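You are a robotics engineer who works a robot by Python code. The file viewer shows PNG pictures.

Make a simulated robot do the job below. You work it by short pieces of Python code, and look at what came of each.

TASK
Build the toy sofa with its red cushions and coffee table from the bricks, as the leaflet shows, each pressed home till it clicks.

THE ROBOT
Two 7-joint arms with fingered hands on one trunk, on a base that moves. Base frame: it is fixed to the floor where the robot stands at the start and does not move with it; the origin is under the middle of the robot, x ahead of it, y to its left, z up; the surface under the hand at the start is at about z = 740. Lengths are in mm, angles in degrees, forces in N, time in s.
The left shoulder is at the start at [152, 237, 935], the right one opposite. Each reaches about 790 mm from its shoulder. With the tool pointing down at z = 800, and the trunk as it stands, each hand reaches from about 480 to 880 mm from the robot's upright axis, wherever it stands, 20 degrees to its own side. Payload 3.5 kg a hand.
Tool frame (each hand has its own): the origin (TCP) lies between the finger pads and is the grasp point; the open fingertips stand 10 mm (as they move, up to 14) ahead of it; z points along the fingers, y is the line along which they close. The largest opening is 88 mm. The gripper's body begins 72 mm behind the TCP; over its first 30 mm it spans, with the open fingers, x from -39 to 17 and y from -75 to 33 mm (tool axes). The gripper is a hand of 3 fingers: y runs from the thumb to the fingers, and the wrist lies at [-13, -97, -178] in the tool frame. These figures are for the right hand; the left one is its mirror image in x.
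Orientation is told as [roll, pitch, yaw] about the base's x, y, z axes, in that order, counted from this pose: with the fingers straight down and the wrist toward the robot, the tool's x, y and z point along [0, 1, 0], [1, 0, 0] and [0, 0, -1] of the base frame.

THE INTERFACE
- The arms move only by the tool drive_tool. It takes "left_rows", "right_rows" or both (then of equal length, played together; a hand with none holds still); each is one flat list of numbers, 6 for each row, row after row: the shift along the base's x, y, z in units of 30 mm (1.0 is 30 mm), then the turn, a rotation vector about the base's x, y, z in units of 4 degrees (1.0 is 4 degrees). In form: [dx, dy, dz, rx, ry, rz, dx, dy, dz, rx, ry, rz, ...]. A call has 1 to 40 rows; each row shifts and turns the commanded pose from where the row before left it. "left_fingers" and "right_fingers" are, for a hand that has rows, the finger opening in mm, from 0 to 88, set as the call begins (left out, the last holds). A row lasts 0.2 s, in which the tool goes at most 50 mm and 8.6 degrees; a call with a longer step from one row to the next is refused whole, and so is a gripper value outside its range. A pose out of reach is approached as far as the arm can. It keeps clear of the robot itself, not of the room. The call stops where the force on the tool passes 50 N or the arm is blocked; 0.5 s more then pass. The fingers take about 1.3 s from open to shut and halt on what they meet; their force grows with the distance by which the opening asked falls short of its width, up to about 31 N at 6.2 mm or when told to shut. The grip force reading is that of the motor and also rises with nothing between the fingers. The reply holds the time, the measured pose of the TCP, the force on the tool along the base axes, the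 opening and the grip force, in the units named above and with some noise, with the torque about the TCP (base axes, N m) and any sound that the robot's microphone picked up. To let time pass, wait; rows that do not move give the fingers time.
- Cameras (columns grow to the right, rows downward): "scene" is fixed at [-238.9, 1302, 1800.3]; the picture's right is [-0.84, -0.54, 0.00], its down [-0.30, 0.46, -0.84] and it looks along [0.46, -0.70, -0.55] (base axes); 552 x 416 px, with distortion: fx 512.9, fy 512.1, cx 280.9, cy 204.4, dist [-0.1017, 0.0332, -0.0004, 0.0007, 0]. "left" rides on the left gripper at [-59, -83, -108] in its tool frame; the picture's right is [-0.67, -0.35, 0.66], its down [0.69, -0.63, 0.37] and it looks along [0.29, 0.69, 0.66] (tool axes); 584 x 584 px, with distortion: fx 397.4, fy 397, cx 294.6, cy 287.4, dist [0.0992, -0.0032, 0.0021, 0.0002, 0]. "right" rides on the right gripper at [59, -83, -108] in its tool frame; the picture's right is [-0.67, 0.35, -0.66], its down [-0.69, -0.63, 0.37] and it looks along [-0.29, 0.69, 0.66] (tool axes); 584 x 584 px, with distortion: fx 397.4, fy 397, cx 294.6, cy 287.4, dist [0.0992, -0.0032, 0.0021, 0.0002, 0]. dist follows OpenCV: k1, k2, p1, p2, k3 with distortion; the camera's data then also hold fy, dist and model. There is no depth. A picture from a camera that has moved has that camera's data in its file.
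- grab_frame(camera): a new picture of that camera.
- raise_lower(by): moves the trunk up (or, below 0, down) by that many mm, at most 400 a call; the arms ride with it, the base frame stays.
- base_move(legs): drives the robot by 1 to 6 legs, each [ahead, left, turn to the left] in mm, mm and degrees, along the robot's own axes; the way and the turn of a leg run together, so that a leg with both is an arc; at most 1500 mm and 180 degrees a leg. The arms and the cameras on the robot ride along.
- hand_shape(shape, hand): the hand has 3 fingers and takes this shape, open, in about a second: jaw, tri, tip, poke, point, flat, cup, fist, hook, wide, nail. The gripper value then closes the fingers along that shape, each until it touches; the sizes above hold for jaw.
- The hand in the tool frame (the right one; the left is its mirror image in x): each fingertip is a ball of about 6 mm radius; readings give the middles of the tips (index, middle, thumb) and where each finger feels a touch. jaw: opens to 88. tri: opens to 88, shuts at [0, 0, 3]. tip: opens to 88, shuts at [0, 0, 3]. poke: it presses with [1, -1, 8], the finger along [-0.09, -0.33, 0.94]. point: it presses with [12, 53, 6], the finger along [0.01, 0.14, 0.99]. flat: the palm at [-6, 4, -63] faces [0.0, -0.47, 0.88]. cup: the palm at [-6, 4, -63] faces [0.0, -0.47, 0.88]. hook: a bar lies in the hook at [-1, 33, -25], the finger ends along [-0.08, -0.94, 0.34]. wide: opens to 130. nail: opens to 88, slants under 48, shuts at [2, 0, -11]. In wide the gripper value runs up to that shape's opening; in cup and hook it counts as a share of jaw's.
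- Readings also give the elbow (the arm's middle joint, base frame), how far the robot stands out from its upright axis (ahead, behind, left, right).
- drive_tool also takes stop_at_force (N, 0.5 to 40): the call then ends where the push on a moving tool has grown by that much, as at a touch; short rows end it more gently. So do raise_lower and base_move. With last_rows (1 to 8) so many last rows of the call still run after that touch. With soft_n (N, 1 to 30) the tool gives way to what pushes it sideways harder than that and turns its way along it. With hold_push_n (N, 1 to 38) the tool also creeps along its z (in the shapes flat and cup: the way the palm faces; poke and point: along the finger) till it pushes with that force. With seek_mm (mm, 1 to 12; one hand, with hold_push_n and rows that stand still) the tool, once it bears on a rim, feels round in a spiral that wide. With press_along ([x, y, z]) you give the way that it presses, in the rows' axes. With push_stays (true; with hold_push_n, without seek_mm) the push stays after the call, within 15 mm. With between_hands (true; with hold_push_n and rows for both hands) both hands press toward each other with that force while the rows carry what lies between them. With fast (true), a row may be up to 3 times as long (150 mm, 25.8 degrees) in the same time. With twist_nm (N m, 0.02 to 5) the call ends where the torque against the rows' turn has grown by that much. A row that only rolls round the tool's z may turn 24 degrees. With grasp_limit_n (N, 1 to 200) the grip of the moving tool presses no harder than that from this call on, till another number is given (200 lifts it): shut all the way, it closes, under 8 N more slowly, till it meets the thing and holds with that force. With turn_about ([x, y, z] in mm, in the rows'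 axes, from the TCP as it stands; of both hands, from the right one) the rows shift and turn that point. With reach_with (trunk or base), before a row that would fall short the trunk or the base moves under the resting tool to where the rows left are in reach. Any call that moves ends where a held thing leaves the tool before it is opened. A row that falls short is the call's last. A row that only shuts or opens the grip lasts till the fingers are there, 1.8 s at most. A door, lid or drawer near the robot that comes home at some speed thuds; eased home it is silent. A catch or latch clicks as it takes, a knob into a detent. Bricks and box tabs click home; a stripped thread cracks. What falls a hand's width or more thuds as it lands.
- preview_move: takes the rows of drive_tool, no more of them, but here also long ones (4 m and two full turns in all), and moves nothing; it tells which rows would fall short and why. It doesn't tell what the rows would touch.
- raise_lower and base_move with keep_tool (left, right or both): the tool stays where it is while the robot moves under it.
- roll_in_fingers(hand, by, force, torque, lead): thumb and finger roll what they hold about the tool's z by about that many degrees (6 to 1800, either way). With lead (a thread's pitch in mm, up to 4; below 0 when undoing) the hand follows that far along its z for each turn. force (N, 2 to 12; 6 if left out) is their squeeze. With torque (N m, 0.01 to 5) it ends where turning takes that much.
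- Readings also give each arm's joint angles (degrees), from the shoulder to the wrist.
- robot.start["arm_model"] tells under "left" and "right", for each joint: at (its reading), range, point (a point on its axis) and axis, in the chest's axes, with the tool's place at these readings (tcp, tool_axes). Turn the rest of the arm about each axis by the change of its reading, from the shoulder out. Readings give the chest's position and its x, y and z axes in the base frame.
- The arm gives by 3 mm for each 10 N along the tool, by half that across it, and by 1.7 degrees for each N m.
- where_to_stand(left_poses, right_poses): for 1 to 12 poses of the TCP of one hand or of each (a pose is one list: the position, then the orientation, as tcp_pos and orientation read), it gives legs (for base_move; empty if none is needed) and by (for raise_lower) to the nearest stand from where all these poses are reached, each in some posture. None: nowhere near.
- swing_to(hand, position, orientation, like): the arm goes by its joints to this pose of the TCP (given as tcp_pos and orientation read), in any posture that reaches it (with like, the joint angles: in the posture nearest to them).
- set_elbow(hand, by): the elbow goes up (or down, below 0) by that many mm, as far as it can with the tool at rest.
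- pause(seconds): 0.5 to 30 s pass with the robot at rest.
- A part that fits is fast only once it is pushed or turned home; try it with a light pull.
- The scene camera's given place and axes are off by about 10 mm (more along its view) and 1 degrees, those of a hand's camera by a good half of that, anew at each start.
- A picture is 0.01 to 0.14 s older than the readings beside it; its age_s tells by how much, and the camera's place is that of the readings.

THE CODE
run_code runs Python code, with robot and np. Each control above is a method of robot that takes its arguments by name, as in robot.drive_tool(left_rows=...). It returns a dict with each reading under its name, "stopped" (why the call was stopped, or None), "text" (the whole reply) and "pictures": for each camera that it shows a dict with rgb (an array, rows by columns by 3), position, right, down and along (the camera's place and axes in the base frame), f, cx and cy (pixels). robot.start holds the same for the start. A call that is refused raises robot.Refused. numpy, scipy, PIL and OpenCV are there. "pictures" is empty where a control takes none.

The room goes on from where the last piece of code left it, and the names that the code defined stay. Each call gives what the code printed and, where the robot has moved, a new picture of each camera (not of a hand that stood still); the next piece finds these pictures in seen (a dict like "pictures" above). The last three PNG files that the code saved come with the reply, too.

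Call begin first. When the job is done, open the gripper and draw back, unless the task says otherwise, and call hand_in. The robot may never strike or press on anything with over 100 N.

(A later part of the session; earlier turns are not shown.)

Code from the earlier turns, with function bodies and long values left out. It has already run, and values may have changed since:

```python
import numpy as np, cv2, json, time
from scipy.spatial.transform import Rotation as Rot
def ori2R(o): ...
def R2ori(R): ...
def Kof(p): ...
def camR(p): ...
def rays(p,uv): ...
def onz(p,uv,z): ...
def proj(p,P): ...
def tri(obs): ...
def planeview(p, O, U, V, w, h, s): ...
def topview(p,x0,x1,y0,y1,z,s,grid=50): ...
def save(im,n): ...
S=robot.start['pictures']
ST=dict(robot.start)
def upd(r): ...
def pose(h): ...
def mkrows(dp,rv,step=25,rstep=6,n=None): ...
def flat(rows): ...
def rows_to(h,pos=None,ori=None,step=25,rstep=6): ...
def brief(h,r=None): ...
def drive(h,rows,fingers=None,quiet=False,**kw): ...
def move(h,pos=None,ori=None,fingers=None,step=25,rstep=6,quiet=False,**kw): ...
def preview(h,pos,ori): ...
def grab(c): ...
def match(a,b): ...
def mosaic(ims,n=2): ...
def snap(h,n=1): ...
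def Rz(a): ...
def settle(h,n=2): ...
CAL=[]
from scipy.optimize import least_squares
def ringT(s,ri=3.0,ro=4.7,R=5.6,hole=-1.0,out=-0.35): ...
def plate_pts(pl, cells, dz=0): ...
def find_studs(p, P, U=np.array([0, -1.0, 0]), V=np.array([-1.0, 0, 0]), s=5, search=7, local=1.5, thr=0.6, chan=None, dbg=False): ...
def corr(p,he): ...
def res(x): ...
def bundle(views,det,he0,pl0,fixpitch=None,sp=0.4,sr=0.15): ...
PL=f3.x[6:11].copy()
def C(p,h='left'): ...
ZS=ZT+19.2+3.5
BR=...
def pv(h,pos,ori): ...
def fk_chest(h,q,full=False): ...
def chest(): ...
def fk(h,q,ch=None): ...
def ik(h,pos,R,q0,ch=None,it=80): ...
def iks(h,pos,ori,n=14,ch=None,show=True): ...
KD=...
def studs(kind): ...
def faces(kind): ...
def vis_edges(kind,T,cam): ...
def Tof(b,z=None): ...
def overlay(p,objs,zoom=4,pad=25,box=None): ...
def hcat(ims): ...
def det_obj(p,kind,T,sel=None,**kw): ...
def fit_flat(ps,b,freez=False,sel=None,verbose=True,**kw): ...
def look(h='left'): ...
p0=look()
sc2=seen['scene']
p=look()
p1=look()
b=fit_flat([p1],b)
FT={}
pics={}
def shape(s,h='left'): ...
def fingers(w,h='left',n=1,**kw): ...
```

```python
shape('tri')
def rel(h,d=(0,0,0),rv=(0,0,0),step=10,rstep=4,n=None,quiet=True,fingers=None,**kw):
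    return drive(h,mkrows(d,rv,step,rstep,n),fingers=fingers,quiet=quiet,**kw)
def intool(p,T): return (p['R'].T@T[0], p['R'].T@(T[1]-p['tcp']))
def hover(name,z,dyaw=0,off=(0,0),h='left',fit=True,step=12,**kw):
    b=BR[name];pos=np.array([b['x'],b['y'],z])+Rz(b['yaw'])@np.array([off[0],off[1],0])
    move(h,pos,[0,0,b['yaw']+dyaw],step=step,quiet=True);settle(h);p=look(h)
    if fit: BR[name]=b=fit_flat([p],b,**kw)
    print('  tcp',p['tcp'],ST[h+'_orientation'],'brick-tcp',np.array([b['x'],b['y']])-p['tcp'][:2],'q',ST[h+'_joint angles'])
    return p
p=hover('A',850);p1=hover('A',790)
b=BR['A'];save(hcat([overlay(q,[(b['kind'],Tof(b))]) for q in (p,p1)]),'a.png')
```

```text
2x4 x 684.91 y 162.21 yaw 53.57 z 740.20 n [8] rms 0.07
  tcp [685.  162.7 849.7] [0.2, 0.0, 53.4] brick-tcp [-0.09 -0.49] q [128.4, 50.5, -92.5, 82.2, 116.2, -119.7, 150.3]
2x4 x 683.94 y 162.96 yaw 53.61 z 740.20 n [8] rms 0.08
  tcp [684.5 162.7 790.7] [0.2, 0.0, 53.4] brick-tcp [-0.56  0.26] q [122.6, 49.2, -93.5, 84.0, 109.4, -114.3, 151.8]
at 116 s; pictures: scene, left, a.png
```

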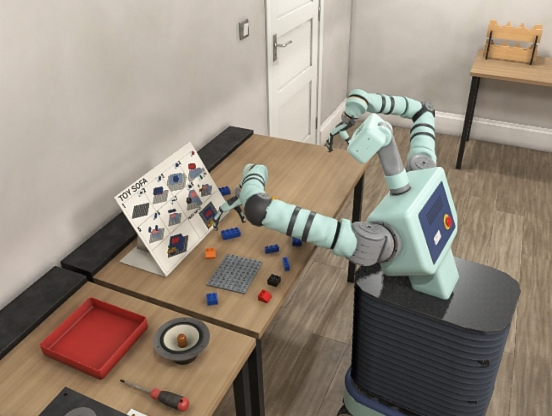

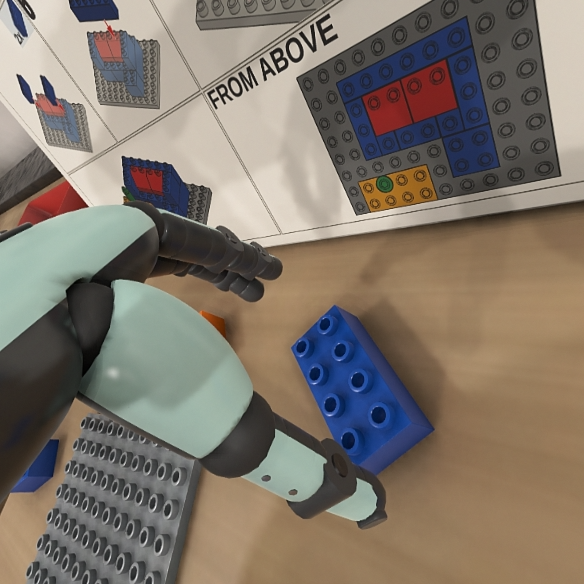

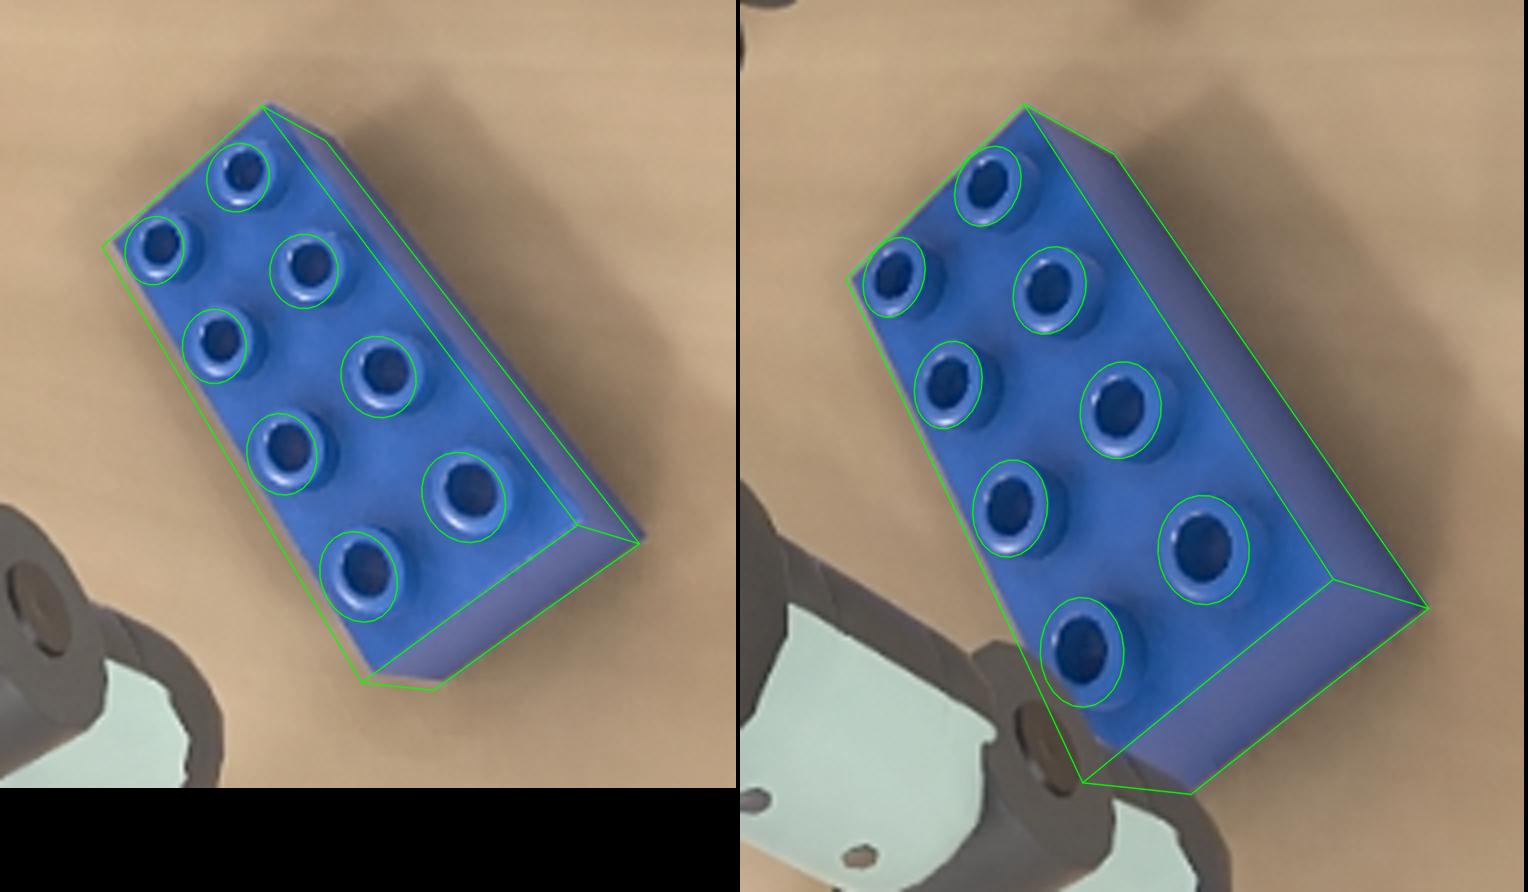

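```python
def down_to(z,h='left',F=5,step=5,**kw):
    return rel(h,(0,0,z-pose(h)[0][2]),step=step,stop_at_force=F,quiet=False,**kw)
fingers(80,n=2)
down_to(756.5);pa=look()
fit_flat([pa],BR['A'],True)
r=fingers(0,n=4);print(r['text'])
pb=look()
rel('left',(0,0,25),step=6,quiet=False);settle('left');pc=look()
b=BR['A']
save(hcat([overlay(q,[(b['kind'],Tof(b))],zoom=3) for q in (pa,pb)]),'a.png')
```

```text
left t 120.1 pos [685.3, 161.4, 756.5] ori [0.2, 0.0, 53.4] F [1.0, 0.1, -1.1] w 79.8 gf 0.1 stop: None
2x4 x 684.82 y 162.87 yaw 53.76 z 739.73 n [6] rms 0.12
t: 121.9
left_tcp_pos: [685.3, 161.5, 756.7]
left_orientation: [0.2, 0.0, 53.4]
left_force: [-0.9, 0.1, 0.0]
left_mean force: [0.18, -0.02, -0.09]
left_torque: [0.04, 0.02, 0.01]
left_grip_width: 49.6
left_gripper_force: 31.2
left_shape: tri
left_fingertips: [[-7.9, 34.5, 3.7], [7.9, 34.8, 2.5], [0.2, -34.4, 3.5]]
left_touch: [[-8.4, 31.9, 2.6], [7.9, 31.9, 2.9], [0.1, -32.0, 3.0]]
left_joint angles: [119.2, 48.1, -94.2, 84.1, 105.4, -111.3, 152.6]
left_elbow: [444.4, 318.5, 1003.7]
right_tcp_pos: [481.2, -279.8, 939.9]
right_orientation: [0.1, 15.0, -0.1]
right_force: [-0.5, -0.4, -0.2]
right_mean force: [0.24, 0.14, -0.13]
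right_torque: [0.02, -0.01, 0.03]
right_grip_width: 87.8
right_gripper_force: 0.0
right_shape: jaw
right_fingertips: [[4.5, 49.0, 2.1], [-9.2, 49.8, 2.9], [0.2, -49.8, 0.6]]
right_joint angles: [130.1, 101.3, -73.4, 123.0, -112.4, 110.0, -163.1]
right_elbow: [247.8, -500.9, 1058.5]
left joints allow a turn about the tool's z of: [170.0, -50.0]
trunk travel left (down, up): [-50.0, 405.0]
robot x, y, heading: [-2.7, -3.7, -0.1]
stands out: [728.0, 246.0, 389.0, 572.0]
chest position: [100.2, -1.1, 948.7]
chest axes: [[0.9086, 0.0003, -0.4176], [0.0, 1.0, 0.0008], [0.4176, -0.0007, 0.9086]]
left t 123.2 pos [685.3, 162.7, 780.5] ori [0.1, 0.0, 53.4] F [-0.1, 0.7, -0.4] w 49.2 gf 31.1 stop: None
at 124 s; pictures: scene, left, a.png
```

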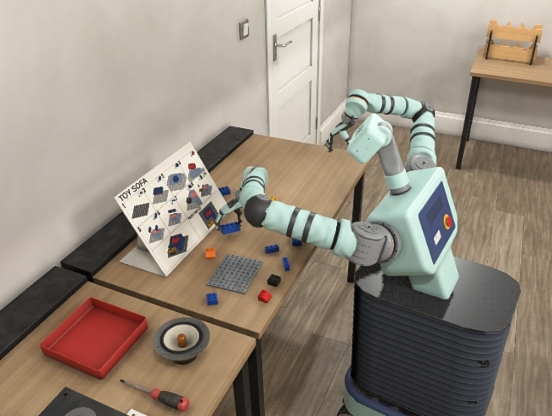

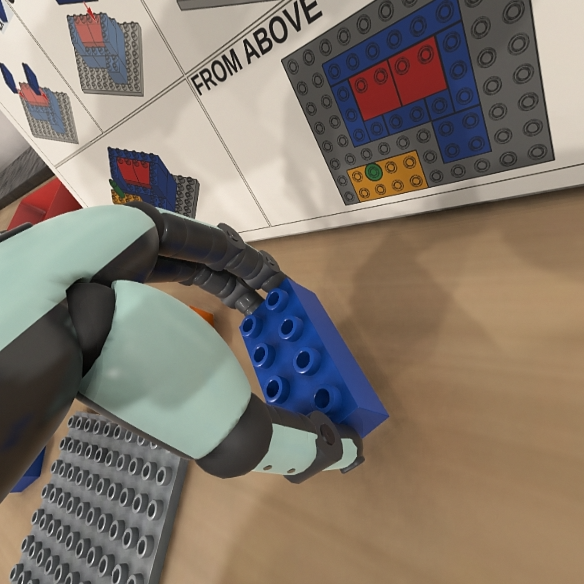

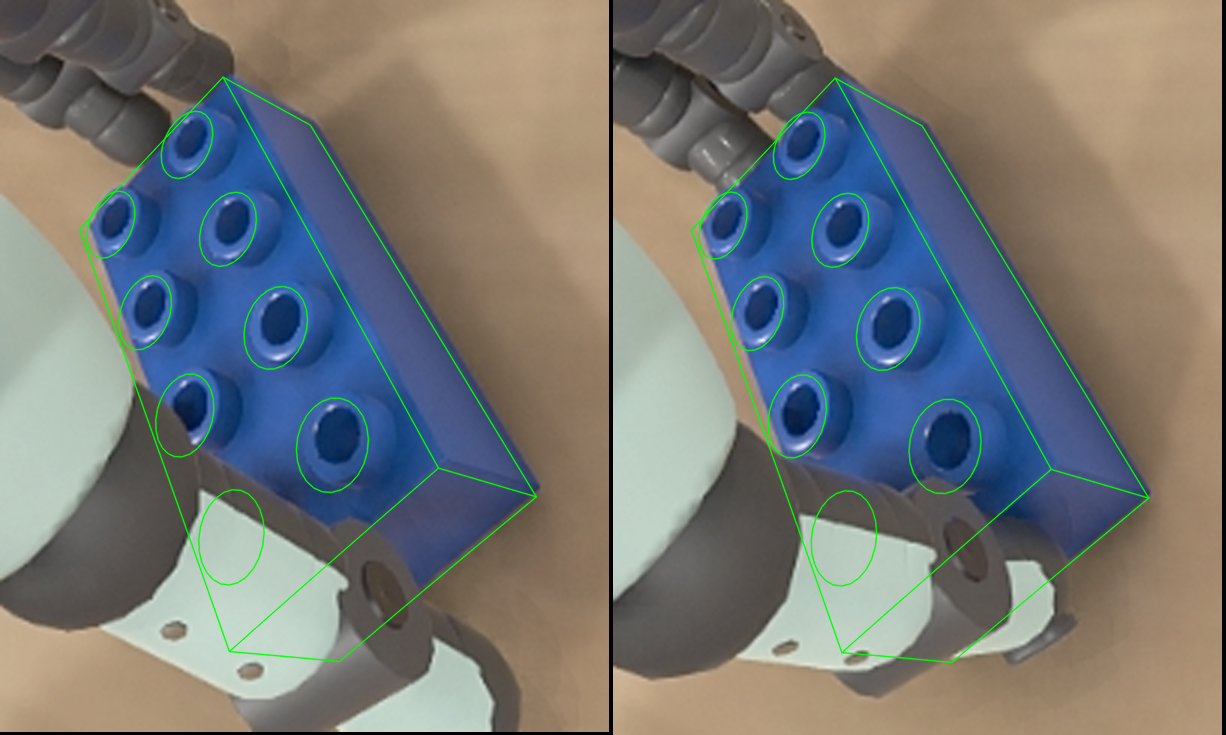

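```python
from scipy.ndimage import map_coordinates
def iscol(c,col):
    r,g,b=c[...,0],c[...,1],c[...,2]
    if col=='blue': return (b>r+14)&(b>g+10)
    if col=='red': return (r>1.7*g)&(r>1.7*b)&(r>40)
    if col=='yellow': return (r>2.2*b+15)&(g>1.5*b+10)
    if col=='green': return (g>r+12)&(g>1.25*b)&(r<90)
    if col=='black': return (c.max(-1)<75)
def samp(img,uv):
    return np.stack([map_coordinates(img[...,k].astype(np.float32),[uv[...,1],uv[...,0]],order=1,mode='nearest') for k in range(3)],-1)
def edge_obs(p,kind,T,col,rng_px=4,inner=True,mask=None,ming=5):
    out=[];ts=np.arange(-rng_px-2,rng_px+2.01,0.25)
    cen=proj(p,T[1]+T[0]@[2 if kind=='slope' else 0,0,KD[kind][2]*0.4])[0]
    for a,b,k in vis_edges(kind,T,p['position']):
        if k==2 and not inner: continue
        L=np.linalg.norm(b-a);n=max(2,int(L/1.5));X=a+(b-a)*np.linspace(min(1.2/L,.3),1-min(1.2/L,.3),n)[:,None]
        W=X@T[0].T+T[1];uv=proj(p,W);d=proj(p,W+(T[0]@(b-a))/L*0.1)-uv;d/=np.linalg.norm(d,axis=1)[:,None]
        N=np.c_[-d[:,1],d[:,0]];N*=np.sign(((uv-cen)*N).sum(1).mean())
        pr=samp(p['rgb'],uv[:,None]+N[:,None]*ts[None,:,None])
        G=np.linalg.norm(pr[:,6:]-pr[:,:-6],axis=2);tc=ts[3:-3]
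        for i in range(n):
            if not(3<uv[i,0]<580 and 3<uv[i,1]<580): continue
            if mask is not None and mask[int(uv[i,1]),int(uv[i,0])]: continue
            g=G[i].copy();ins=iscol(pr[i],col)
            ok=np.array([ins[max(j+3-7,0)] for j in range(len(tc))])
            if k==2: ok&=np.array([ins[min(j+3+7,len(ts)-1)] for j in range(len(tc))])
            g=g*ok*(np.abs(tc)<=rng_px)*np.exp(-(tc/(1.5*rng_px))**2);j=g.argmax()
            if g[j]<ming*1.5 or j<2 or j>len(tc)-3 or G[i][j]<G[i][j-2] or G[i][j]<G[i][j+2]: continue
            w=np.maximum(G[i][max(0,j-4):j+5]-0.6*G[i][j],0);t=(w*tc[max(0,j-4):j+5]).sum()/w.sum()
            out.append((*X[i],*(uv[i]+N[i]*t),*N[i],1.0 if k==1 else 0.6))
    return np.array(out).reshape(-1,8)
def fit6(p,kind,T,col,sp=(2,2,2),sr=(2,2,2),verbose=True,mask=None,use_studs=True,thr=0.65,rngs=(4,2.5,1.5),search=3):
    T0=T;x=np.zeros(6);c0=np.array([0,0,KD[kind][2]*0.6])
    def TT(x):
        R=T0[0]@Rot.from_rotvec(x[3:],degrees=True).as_matrix();return (R,T0[1]+T0[0]@(c0+x[:3])-R@c0)
    for it,rp in enumerate(rngs):
        Sx,px,ss=det_obj(p,kind,TT(x),search=search if it==0 else 1,local=1.2,thr=thr) if use_studs else (np.zeros((0,3)),np.zeros((0,2)),0)
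        E=edge_obs(p,kind,TT(x),col,rp,mask=mask) if kind!='round' and (it>0 or len(Sx)<2) else np.zeros((0,8))
        def res(x):
            T=TT(x)
            r1=(proj(p,Sx@T[0].T+T[1])-px).ravel()/0.25 if len(Sx) else []
            r2=((proj(p,E[:,:3]@T[0].T+T[1])-E[:,3:5])*E[:,5:7]).sum(1)*E[:,7]/0.6 if len(E) else []
            return np.r_[r1,r2,x[:3]/sp,x[3:]/sr]
        def loss(z):
            r=np.array([np.log1p(z),1/(1+z),-1/(1+z)**2]);r[:,-6:]=np.array([z[-6:],np.ones(6),np.zeros(6)]);return r
        f=least_squares(res,x,loss=loss);x=f.x
    T=TT(x)
    if verbose:
        e=f.fun[2*len(Sx):-6];print(' fit6 studs',len(Sx),'rms %.2f'%(np.sqrt(np.mean(f.fun[:2*len(Sx)]**2))*0.25 if len(Sx) else 0),'edges',len(E),'med %.2f'%(np.median(np.abs(e))*0.6 if len(e) else 0),'dx',x)
    return T
def showT(T,lab=''):
    e=Rot.from_matrix(T[0]).as_euler('xyz',degrees=True);print(lab,'pos',T[1],'rpy',e)
def fromtool(p,G): return (p['R']@G[0],p['tcp']+p['R']@G[1])
def showG(G): print(' in hand: pos',G[1],'axes z',G[0][:,2]*57.3,'x',G[0][:,0]*57.3)
Ta=fit6(pa,'2x4',Tof(BR['A']),'blue');showT(Ta);showG(intool(pa,Ta))
Tb=fit6(pb,'2x4',Tof(BR['A']),'blue');showT(Tb);G=intool(pb,Tb);showG(G)
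Tc=fit6(pc,'2x4',fromtool(pc,G),'blue');showT(Tc);G=intool(pc,Tc);showG(G)
save(overlay(pc,[('2x4',Tc)],zoom=5),'a.png')
```

```text
fit6 studs 6 rms 0.82 edges 162 med 0.10 dx [ 1.27 -0.36 -1.9  -0.11 -0.12 -0.07]
 pos [685.02 163.77 738.3 ] rpy [-0.11 -0.12 53.53]
 in hand: pos [ 1.58  1.74 18.2 ] axes z [  0.31  -0.12 -57.3 ] x [ 0.14 57.3  -0.12]
 fit6 studs 6 rms 0.89 edges 159 med 0.10 dx [ 1.06 -0.17 -1.77  0.25 -0.15 -0.44]
 pos [684.68 163.77 738.43] rpy [ 0.25 -0.15 53.17]
 in hand: pos [ 1.79  1.45 18.28] axes z [ -0.05  -0.15 -57.3 ] x [-0.23 57.3  -0.15]
 fit6 studs 6 rms 0.86 edges 162 med 0.10 dx [-1.5  -0.47  0.54  0.11  0.11  0.12]
 pos [684.12 163.38 762.56] rpy [ 0.36 -0.04 53.29]
 in hand: pos [ 1.35 -0.07 17.74] axes z [ -0.16  -0.04 -57.3 ] x [-0.11 57.3  -0.04]
at 124 s; pictures: a.png
```

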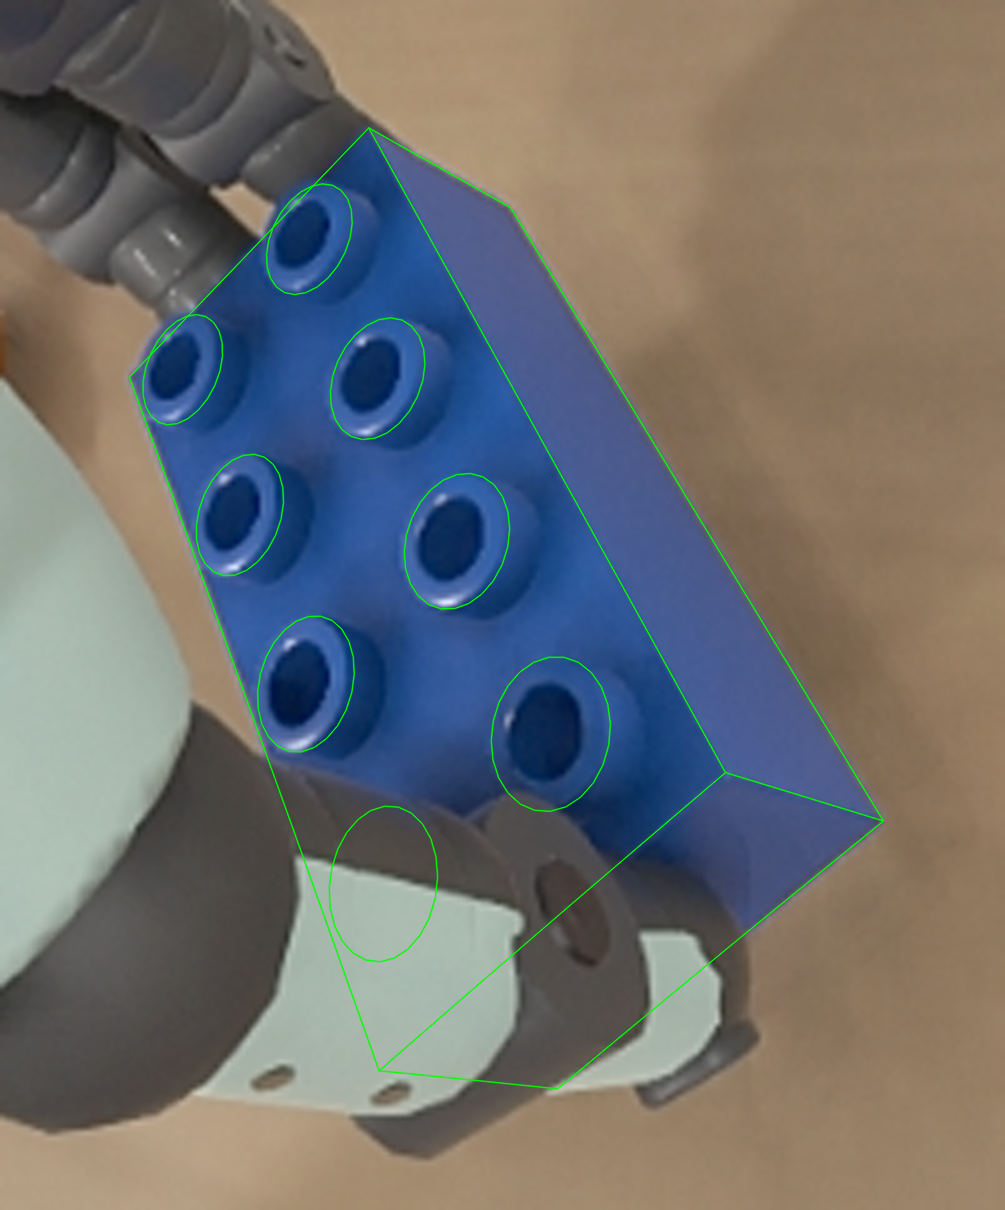

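```python
for pp,T in ((pa,Ta),(pb,Tb),(pc,Tc),(p1,Tof(BR['A'])),(p,Tof(BR['A']))):
    T=fit6(pp,'2x4',T,'blue',verbose=False)
    Sx,px,ss=det_obj(pp,'2x4',T,search=2,local=1.2);E=edge_obs(pp,'2x4',T,'blue',2)
    def res(x):
        R=T[0]@Rot.from_rotvec(x[3:6],degrees=True).as_matrix();t=T[1]+x[:3]
        S2=Sx+[0,0,x[6]+x[7]];X=E[:,:3].copy();X[:,2]*=(19.2+x[7])/19.2;X[:,0]*=1+x[8]/31.85;X[:,1]*=1+x[8]/15.85
        return np.r_[(proj(pp,S2@R.T+t)-px).ravel()/.2,((proj(pp,X@R.T+t)-E[:,3:5])*E[:,5:7]).sum(1)/.4]
    f=least_squares(res,np.zeros(9),loss='cauchy');print('SH',3.5+f.x[6],'H',19.2+f.x[7],'half',15.85+f.x[8],'zbottom',T[1][2]+f.x[2],np.std(f.fun[:2*len(Sx)])*.2)
```

```text
SH 4.111690758239677 H 18.798923980670637 half 15.816477980845347 zbottom 738.96814327695 0.24569825207027668
SH 4.2015663288529925 H 18.83082823878369 half 15.830022170220593 zbottom 738.9886791943654 0.24979083437200122
SH 4.145871095198253 H 18.65380922767888 half 15.824131973190969 zbottom 763.5348987425273 0.2590993974440457
SH 4.165916098388968 H 19.336120508513737 half 15.729243349139253 zbottom 738.8557288112137 0.2064531990468284
SH 4.403414014801584 H 19.504099507017923 half 15.74478484509696 zbottom 738.1564824044734 0.13021505098111721
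at 124 s; pictures: none, as the robot has not moved
```

```python
SH=4.2
ZT=739.3
for b in BR.values(): b['z']=ZT
BASE=dict(kind='base',x=PL[0],y=PL[1],yaw=PL[3],z=ZT)
TP=Tof(BASE)
PLACED=[]   # (kind, T in plate frame)
def mul(A,B): return (A[0]@B[0],A[1]+A[0]@B[1])
def inv(A): return (A[0].T,-A[0].T@A[1])
def slot(c,r,z,yaw=0): return (Rz(yaw),np.array([(3.5-r)*16,(4.5-c)*16,6.4+z]))
def free_studs():
    allS=[studs('base')]+[studs(k)@T[0].T+T[1] for k,T in PLACED];allS=np.vstack(allS);keep=np.ones(len(allS),bool)
    for k,T in PLACED:
        a,b,h=KD[k];L=(allS-T[1])@T[0]
        keep&=~((np.abs(L[:,0])<a*8)&(np.abs(L[:,1])<b*8)&(L[:,2]>0)&(L[:,2]<SH+0.5))
    return allS[keep]
def fit_plate(p,T,verbose=True,search=4,thr=0.72):
    FS=free_studs();T0=T;x=np.zeros(6)
    def TT(x): return (T0[0]@Rot.from_rotvec(x[3:],degrees=True).as_matrix(),T0[1]+T0[0]@x[:3])
    for it in range(2):
        Ss=[];Ps=[]
        for z in np.unique(np.round(FS[:,2],1)):
            if it==0 and z>12: continue
            s_,p_,_=det_obj(p,'base',TT(x),FS[np.abs(FS[:,2]-z)<.2],search=search if it==0 else 0.4,local=1.5 if it==0 else 1.0,thr=thr);Ss.append(s_);Ps.append(p_)
        Sx=np.vstack(Ss);px=np.vstack(Ps)
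        def res(x):
            T=TT(x);return np.r_[(proj(p,Sx@T[0].T+T[1])-px).ravel()/0.25,x[:3]/5,x[3:5]/0.5,x[5]/3]
        f=least_squares(res,x,loss='soft_l1');x=f.x
    T=TT(x)
    if verbose: print(' plate n',len(Sx),'rms %.2f'%(np.sqrt(np.mean(f.fun[:-6]**2))*.25),'pos',T[1],'rpy',Rot.from_matrix(T[0]).as_euler('xyz',degrees=True))
    return T
def goal_tool(Tslot,G,up):
    Tg=mul(Tof(BASE),Tslot);Tg=(Tg[0],Tg[1]+[0,0,up]);return mul(Tg,inv(G))
def measure(kind,col,Tslot,h='left',refit=True,**kw):
    global TP,G,PM,TB
    p=look(h);PM=p;TP=fit_plate(p,Tof(BASE))
    BASE.update(x=TP[1][0],y=TP[1][1],yaw=Rot.from_matrix(TP[0]).as_euler('xyz',degrees=True)[2])
    TB=fit6(p,kind,fromtool(p,G),col,**kw) if refit else fromtool(p,G);G=intool(p,TB)
    E=mul(inv(mul(TP,Tslot)),TB);rv=Rot.from_matrix(E[0]).as_rotvec(degrees=True)
    print(' ERR in slot frame',E[1],'rot',rv,'| tcp',p['tcp'],'G',G[1])
    return E
def correct(Tslot,up,h='left',gain=1,**kw):
    Tg=mul(TP,Tslot);Tg=(Tg[0],Tg[1]+Tg[0][:,2]*up);Tt=mul(Tg,inv(G))
    d=Tt[1]-PM['tcp'];rv=Rot.from_matrix(Tt[0]@PM['R'].T).as_rotvec(degrees=True)
    rel(h,d*[gain,gain,1],rv*gain,step=5,**kw);settle(h,1)
def showfit(kind,zoom=4,pad=60): return overlay(PM,[(kind,TB)],zoom=zoom,pad=pad)
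G=intool(pc,fit6(pc,'2x4',Tc,'blue'));showG(G)
SL=slot(2.5,2.5,0)
rel('left',(0,0,40),step=10)
Tt=goal_tool(SL,G,45)
move('left',[Tt[1][0],Tt[1][1],820],Tt[0],step=15,rstep=4)
move('left',Tt[1],Tt[0],step=8);settle('left')
E=measure('2x4','blue',SL);correct(SL,15);E=measure('2x4','blue',SL);correct(SL,7);E=measure('2x4','blue',SL)
save(showfit('2x4'),'a.png')
```

```text
fit6 studs 6 rms 0.31 edges 165 med 0.10 dx [ 0.08  0.1  -0.24  0.03 -0.37 -0.07]
 in hand: pos [ 1.45  0.08 17.98] axes z [ -0.19  -0.41 -57.3 ] x [-0.18 57.3  -0.41]
left t 129.2 pos [556.9, 355.2, 819.3] ori [-0.7, 0.4, 13.6] F [0.2, 0.3, -1.3] w 48.8 gf 31.1 stop: None
left t 130.1 pos [556.3, 354.8, 809.0] ori [-0.1, 0.3, 13.2] F [-0.3, -0.2, 0.0] w 49.0 gf 31.2 stop: None
 plate n 48 rms 0.27 pos [547.51 321.07 739.01] rpy [ 0.01  0.05 13.16]
 fit6 studs 6 rms 0.24 edges 164 med 0.11 dx [ 0.29 -1.18 -0.67  0.33  0.17 -0.92]
 ERR in slot frame [ 0.44 -1.25 45.25] rot [ 0.41  0.01 -1.06] | tcp [556.4 354.4 809.3] G [ 0.34  0.34 18.65]
 plate n 40 rms 0.09 pos [548.57 321.65 739.83] rpy [ 0.1  -0.03 13.2 ]
 fit6 studs 6 rms 0.29 edges 165 med 0.12 dx [ 0.13  0.01  2.32 -0.03  0.02  1.06]
 ERR in slot frame [-0.34  0.22 15.17] rot [-0.21  0.    0.76] | tcp [556.1 356.3 777.8] G [ 0.33  0.46 16.33]
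 plate n 44 rms 0.37 pos [547.97 320.54 739.25] rpy [ 0.03  0.05 13.19]
 fit6 studs 6 rms 0.30 edges 164 med 0.12 dx [ 0.1  -0.18 -2.19 -0.16 -0.04 -0.11]
 ERR in slot frame [-0.35 -0.7   6.82] rot [-0.2  -0.02  0.25] | tcp [555.6 354.5 771. ] G [ 0.13  0.58 18.52]
at 134 s; pictures: scene, left, a.png
```

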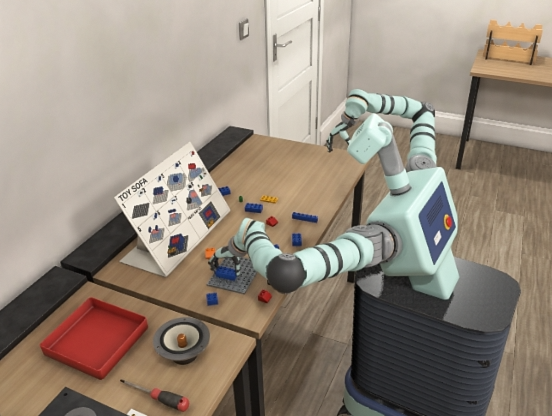

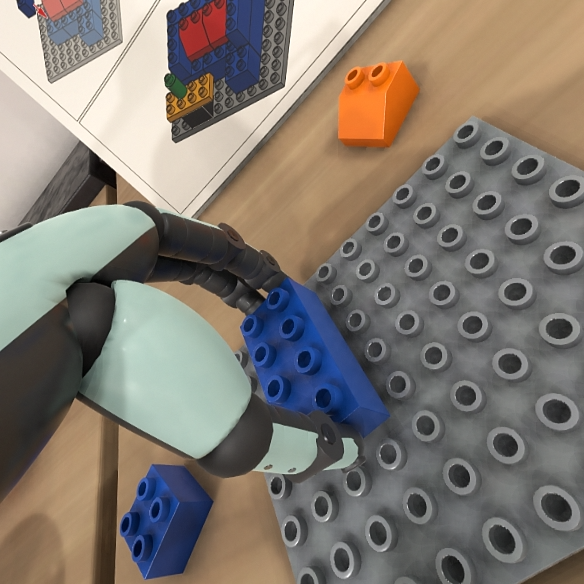

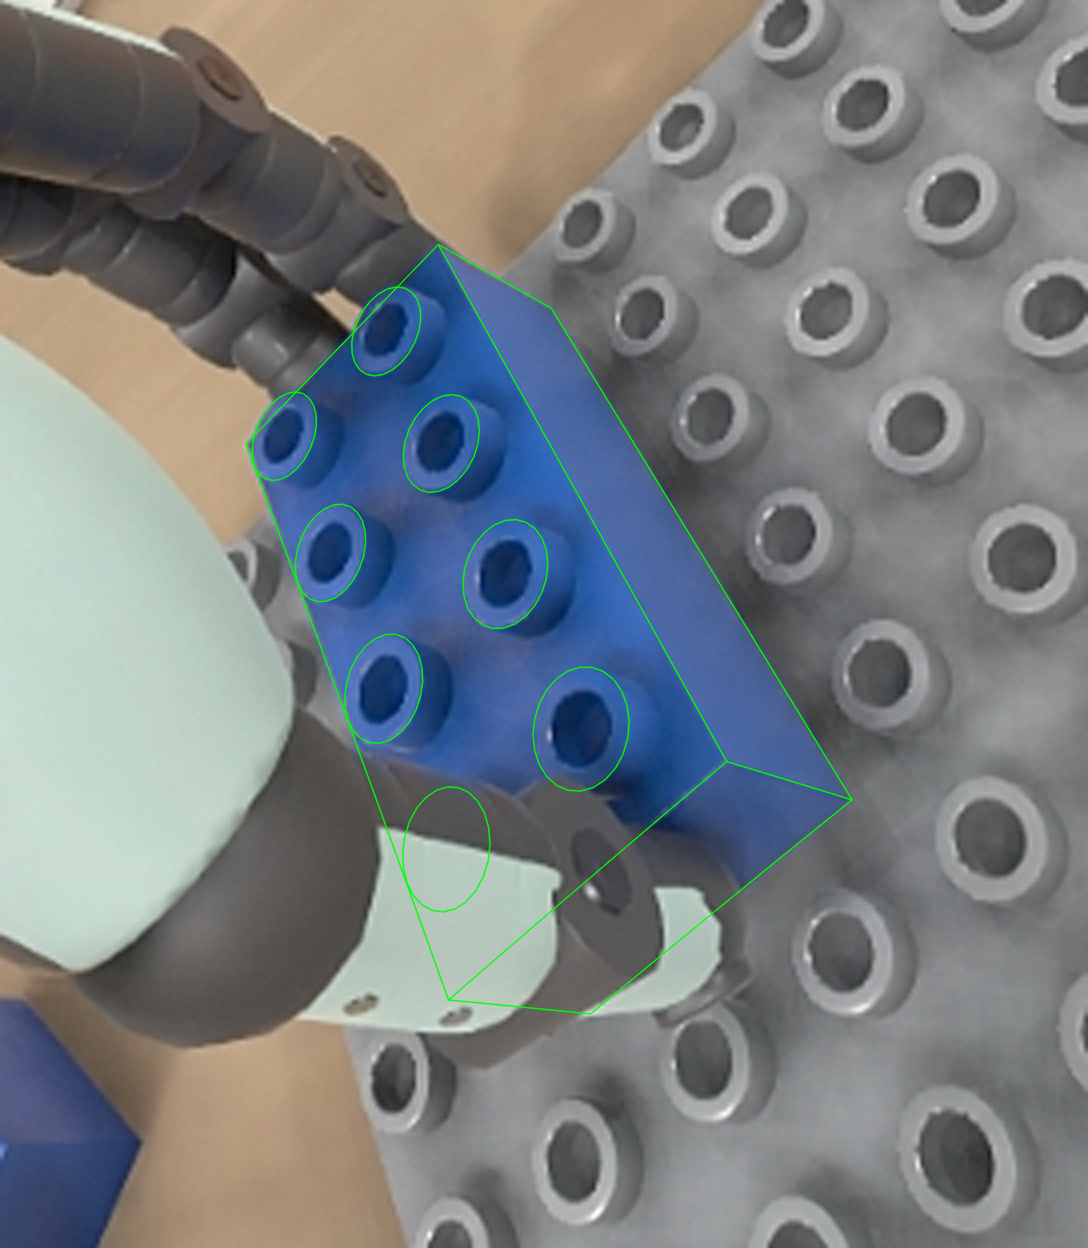

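```python
Rs=[q['R'].T@camR(q) for q in CAL];ts=np.array([q['R'].T@(q['position']-q['tcp']) for q in CAL]);print(ts,ts.mean(0))
MR=Rot.from_matrix(Rs).mean();print((Rot.from_matrix(Rs)*MR.inv()).as_rotvec(degrees=True))
MOUNT={'left':(MR.as_matrix(),ts.mean(0))}
def snap(h,n=1):
    r=robot.grab_frame(camera=h); p=r['pictures'][h];p['hand']=h
    p['R']=camR(p)@MOUNT[h][0].T;p['tcp']=p['position']-p['R']@MOUNT[h][1]
    return p
for i in range(3): E=measure('2x4','blue',SL)
```

```text
[[ -58.89  -83.13 -108.19]
 [ -59.94  -84.44 -108.89]
 [ -59.26  -84.08 -108.75]
 [ -58.53  -81.77 -107.64]
 [ -57.91  -83.42 -109.19]
 [ -58.67  -82.01 -108.45]
 [ -58.08  -82.1  -108.52]
 [ -59.86  -82.23 -108.46]] [ -58.89  -82.9  -108.51]
[[-0.11 -0.02 -0.01]
 [ 0.03 -0.02  0.01]
 [ 0.05 -0.03  0.02]
 [ 0.09 -0.02  0.02]
 [ 0.08 -0.03 -0.02]
 [ 0.01  0.11 -0.  ]
 [ 0.09 -0.05  0.04]
 [-0.23  0.04 -0.06]]
 plate n 44 rms 0.37 pos [547.97 320.54 739.25] rpy [ 0.03  0.05 13.19]
 fit6 studs 6 rms 0.28 edges 163 med 0.12 dx [ 0.33  1.53  0.23  0.05 -0.09  0.02]
 ERR in slot frame [-0.34 -0.69  6.82] rot [-0.18 -0.01  0.24] | tcp [555.65 352.95 770.77] G [ 1.67  0.94 18.28]
 plate n 44 rms 0.37 pos [547.97 320.54 739.25] rpy [ 0.03  0.05 13.19]
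 fit6 studs 6 rms 0.28 edges 164 med 0.11 dx [ 0.01 -0.   -0.   -0.    0.02  0.  ]
 ERR in slot frame [-0.34 -0.69  6.81] rot [-0.18  0.01  0.24] | tcp [555.65 352.95 770.77] G [ 1.66  0.94 18.28]
 plate n 44 rms 0.37 pos [547.97 320.54 739.25] rpy [ 0.03  0.05 13.19]
 fit6 studs 6 rms 0.27 edges 163 med 0.13 dx [-0.03 -0.01  0.02 -0.    0.02  0.01]
 ERR in slot frame [-0.37 -0.69  6.83] rot [-0.18  0.03  0.26] | tcp [555.65 352.95 770.77] G [ 1.66  0.91 18.26]
at 134 s; pictures: none, as the robot has not moved
```

```python
def fit_plate(p,T,verbose=True,search=4,thr=0.72):
    FS=free_studs();T0=T;x=np.zeros(6)
    def TT(x): return (T0[0]@Rot.from_rotvec(x[3:],degrees=True).as_matrix(),T0[1]+T0[0]@x[:3])
    for it in range(2):
        Ss=[];Ps=[]
        for z in np.unique(np.round(FS[:,2],1)):
            if it==0 and z>12: continue
            s_,p_,_=det_obj(p,'base',TT(x),FS[np.abs(FS[:,2]-z)<.2],search=search if it==0 else 0.4,local=1.5 if it==0 else 1.0,thr=thr);Ss.append(s_);Ps.append(p_)
        Sx=np.vstack(Ss);px=np.vstack(Ps)
        def res(x):
            T=TT(x);return np.r_[(proj(p,Sx@T[0].T+T[1])-px).ravel()/0.25,x[:3]/5,x[3:5]/0.5,x[5]/3]
        f=least_squares(res,x,loss='soft_l1');x=f.x
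        ok=np.linalg.norm(f.fun[:-6].reshape(-1,2),axis=1)*.25<0.7;Sx=Sx[ok];px=px[ok]
        f=least_squares(res,x,loss='soft_l1');x=f.x
    T=TT(x)
    if verbose: print(' plate n',len(Sx),'(out %d)'%(~ok).sum(),'rms %.2f'%(np.sqrt(np.mean(f.fun[:-6]**2))*.25),'pos',T[1],'rpy',Rot.from_matrix(T[0]).as_euler('xyz',degrees=True))
    return T
correct(SL,6);E=measure('2x4','blue',SL)
r=rel('left',(0,0,-7),step=1,stop_at_force=4,quiet=False)
E=measure('2x4','blue',SL);print(r['text'][:700])
```

```text
plate n 40 (out 1) rms 0.14 pos [548.14 321.81 738.97] rpy [ 0.03  0.02 13.2 ]
 fit6 studs 6 rms 0.30 edges 163 med 0.12 dx [ 0.02  0.    0.   -0.02  0.08  0.02]
 ERR in slot frame [0.37 0.49 6.09] rot [ 0.26  0.35 -0.24] | tcp [556.34 355.42 769.74] G [ 1.66  0.91 18.26]
left t 136.5 pos [557.4, 356.1, 766.3] ori [0.0, 0.5, 13.1] F [0.2, 1.0, 3.3] w 48.8 gf 32.0 stop: stopped in row 7 (left hand): the force on the tool changed by as much as was asked; the commanded pose now lies on the row's line, as far along as the tool got
 plate n 39 (out 0) rms 0.14 pos [546.32 319.96 740.08] rpy [ 0.07 -0.05 13.16]
 fit6 studs 6 rms 0.23 edges 162 med 0.11 dx [ 0.09  0.32  0.14  0.59 -0.15 -0.11]
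 ERR in slot frame [0.9  0.67 2.33] rot [ 0.86  0.13 -0.16] | tcp [554.95 353.37 766.99] G [ 2.1   1.03 18.11]
t: 136.5
left_tcp_pos: [557.4, 356.1, 766.3]
left_orientation: [0.0, 0.5, 13.1]
left_force: [0.2, 1.0, 3.3]
left_torque: [0.01, -0.03, 0.04]
left_grip_width: 48.8
left_gripper_force: 32.0
left_shape: tri
left_fingertips: [[-8.5, 33.1, 2.7], [7.3, 35.1, 2.7], [0.8, -34.5, 3.6]]
left_touch: [[-7.5, 31.8, 2.8], [7.2, 32.0, 3.0], [0.3, -32.6, 3.0]]
left_joint angles: [100.7, 104.6, -82.9, 125.8, 80.2, -68.2, 90.5]
left_elbow: [238.0, 515.0, 1022.2]
right_tcp_pos: [479.3, -278.5, 940.1]
right_orientation: [0.0, 15.0, -0.1]
right_force: [0.0, -0.1, -0.4]
right_torque: [0.01, 0.02, 0.0]
right_grip_width: 87.8
right_gripper_force: 0.1
right_shape: jaw
right_fingertips: [[4.5, 49.0, 2.1], [-9.2, 49.8
at 136 s; pictures: scene, left
```

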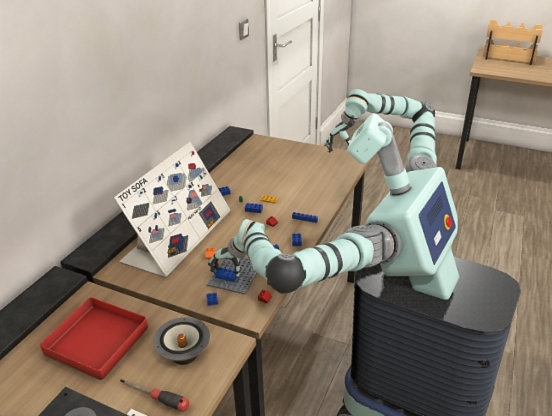

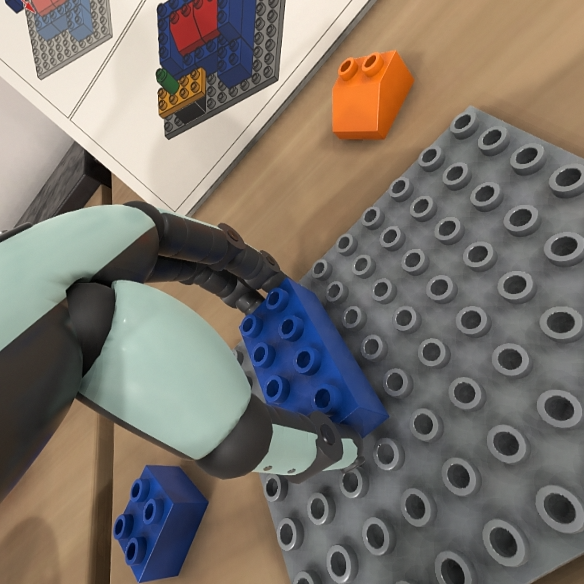

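```python
def extra(r):
    known=('left_','right_','left j','right j','trunk','robot x','stands','chest','t:')
    return [l for l in r['text'].split('\n') if not l.startswith(known)]
def push(F,h='left',n=8,**kw):
    r=drive(h,[[0]*6]*n,hold_push_n=F,**kw);print('   ',extra(r),r.get(h+'_touch'),r[h+'_torque']);return r
push(12);E=measure('2x4','blue',SL)
push(22);E=measure('2x4','blue',SL)
```

```text
left t 138.2 pos [557.3, 354.6, 764.9] ori [0.0, 0.2, 13.1] F [-1.4, -0.3, 10.8] w 48.5 gf 31.3 stop: None
    [] [[-8.1, 31.1, 3.1], [7.0, 31.8, 2.5], [-0.5, -31.7, 1.9]] [-0.01, 0.04, 0.05]
 plate n 38 (out 2) rms 0.14 pos [547.6  320.97 740.67] rpy [ 0.13 -0.   13.07]
 fit6 studs 6 rms 0.21 edges 163 med 0.09 dx [-0.48  0.24  0.77  1.2   0.08 -0.02]
 ERR in slot frame [0.94 0.71 1.71] rot [ 2.05 -0.08 -0.15] | tcp [556.84 354.02 766.19] G [ 2.57  0.54 17.33]
left t 140.1 pos [557.0, 354.5, 761.9] ori [0.0, 0.0, 13.1] F [0.6, 2.7, 21.7] w 48.3 gf 31.4 stop: None
    [] [[-7.3, 30.5, 3.5], [7.6, 31.0, 3.1], [0.7, -31.5, 1.3]] [-0.02, -0.01, 0.09]
 plate n 41 (out 1) rms 0.12 pos [547.71 321.4  740.33] rpy [ 0.09 -0.03 13.03]
 fit6 studs 6 rms 0.29 edges 156 med 0.12 dx [-0.03  0.98  0.87 -0.68  0.12 -0.1 ]
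 ERR in slot frame [ 0.91  0.74 -0.78] rot [ 1.41 -0.18 -0.21] | tcp [557.11 353.69 762.44] G [ 3.38  0.48 16.43]
at 140 s; pictures: scene, left
```

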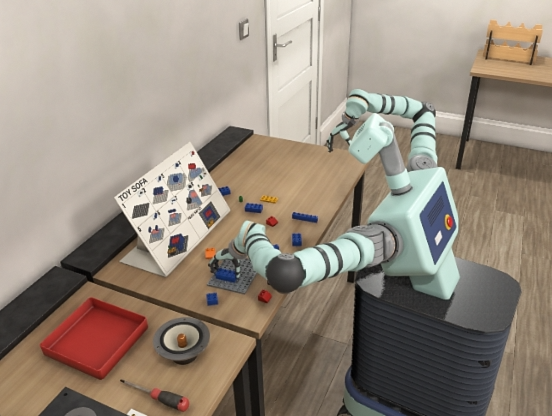

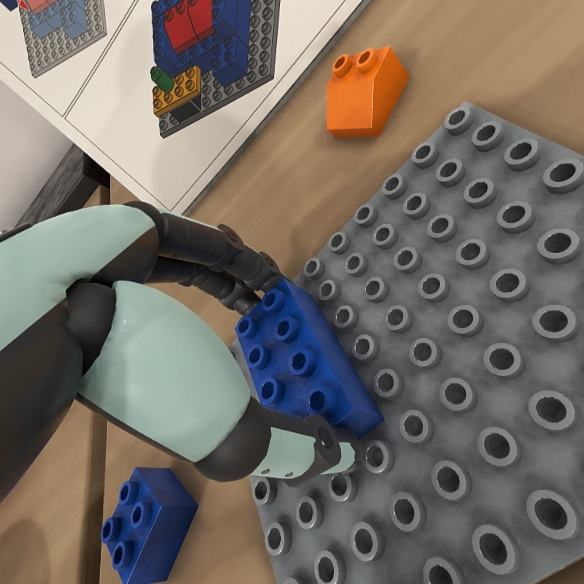

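```python
r=push(30);E=measure('2x4','blue',SL);print(r['text'])
save(showfit('2x4',5,30),'a.png')
```

```text
left t 141.8 pos [557.8, 354.5, 760.2] ori [-0.1, -0.2, 13.2] F [-1.3, 0.8, 29.6] w 48.3 gf 31.7 stop: None heard=click
    ['heard: click'] [[-6.6, 30.9, 2.6], [9.0, 31.5, 2.9], [1.0, -32.7, 1.9]] [0.02, -0.02, 0.07]
 plate n 42 (out 1) rms 0.12 pos [546.93 321.03 740.01] rpy [ 0.07  0.03 13.05]
 fit6 studs 6 rms 0.29 edges 157 med 0.13 dx [-0.17  0.13  1.1  -1.18  0.25 -0.08]
 ERR in slot frame [ 1.01  0.75 -1.17] rot [ 0.24 -0.24 -0.27] | tcp [556.53 353.53 760.6 ] G [ 3.24  0.26 15.34]
t: 141.8
left_tcp_pos: [557.8, 354.5, 760.2]
left_orientation: [-0.1, -0.2, 13.2]
left_force: [-1.3, 0.8, 29.6]
left_mean force: [-0.36, 1.72, 27.74]
left_torque: [0.02, -0.02, 0.07]
left_grip_width: 48.3
left_gripper_force: 31.7
left_shape: tri
left_fingertips: [[-7.7, 34.3, 3.4], [7.7, 34.8, 3.0], [0.4, -36.3, 1.7]]
left_touch: [[-6.6, 30.9, 2.6], [9.0, 31.5, 2.9], [1.0, -32.7, 1.9]]
left_joint angles: [99.0, 103.7, -83.1, 125.4, 77.2, -66.8, 91.7]
left_elbow: [238.2, 514.5, 1016.2]
right_tcp_pos: [478.2, -281.6, 940.1]
right_orientation: [0.1, 14.9, 0.0]
right_force: [-0.6, 0.8, -0.4]
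right_mean force: [0.07, 0.11, 0.02]
right_torque: [0.02, -0.04, 0.01]
right_grip_width: 87.8
right_gripper_force: 0.0
right_shape: jaw
right_fingertips: [[4.5, 49.0, 2.1], [-9.2, 49.8, 2.9], [0.2, -49.8, 0.6]]
right_joint angles: [129.8, 101.0, -73.6, 122.5, -112.5, 109.7, -163.1]
right_elbow: [249.8, -501.8, 1055.3]
left joints allow a turn about the tool's z of: [130.0, -60.0]
trunk travel left (down, up): [-51.0, 403.0]
robot x, y, heading: [-2.7, -3.7, -0.1]
stands out: [615.0, 248.0, 589.0, 573.0]
chest position: [95.7, -1.1, 948.8]
chest axes: [[0.9108, 0.0009, -0.4129], [0.0, 1.0, 0.0021], [0.4129, -0.0019, 0.9108]]
heard: click
at 142 s; pictures: scene, a.png
```

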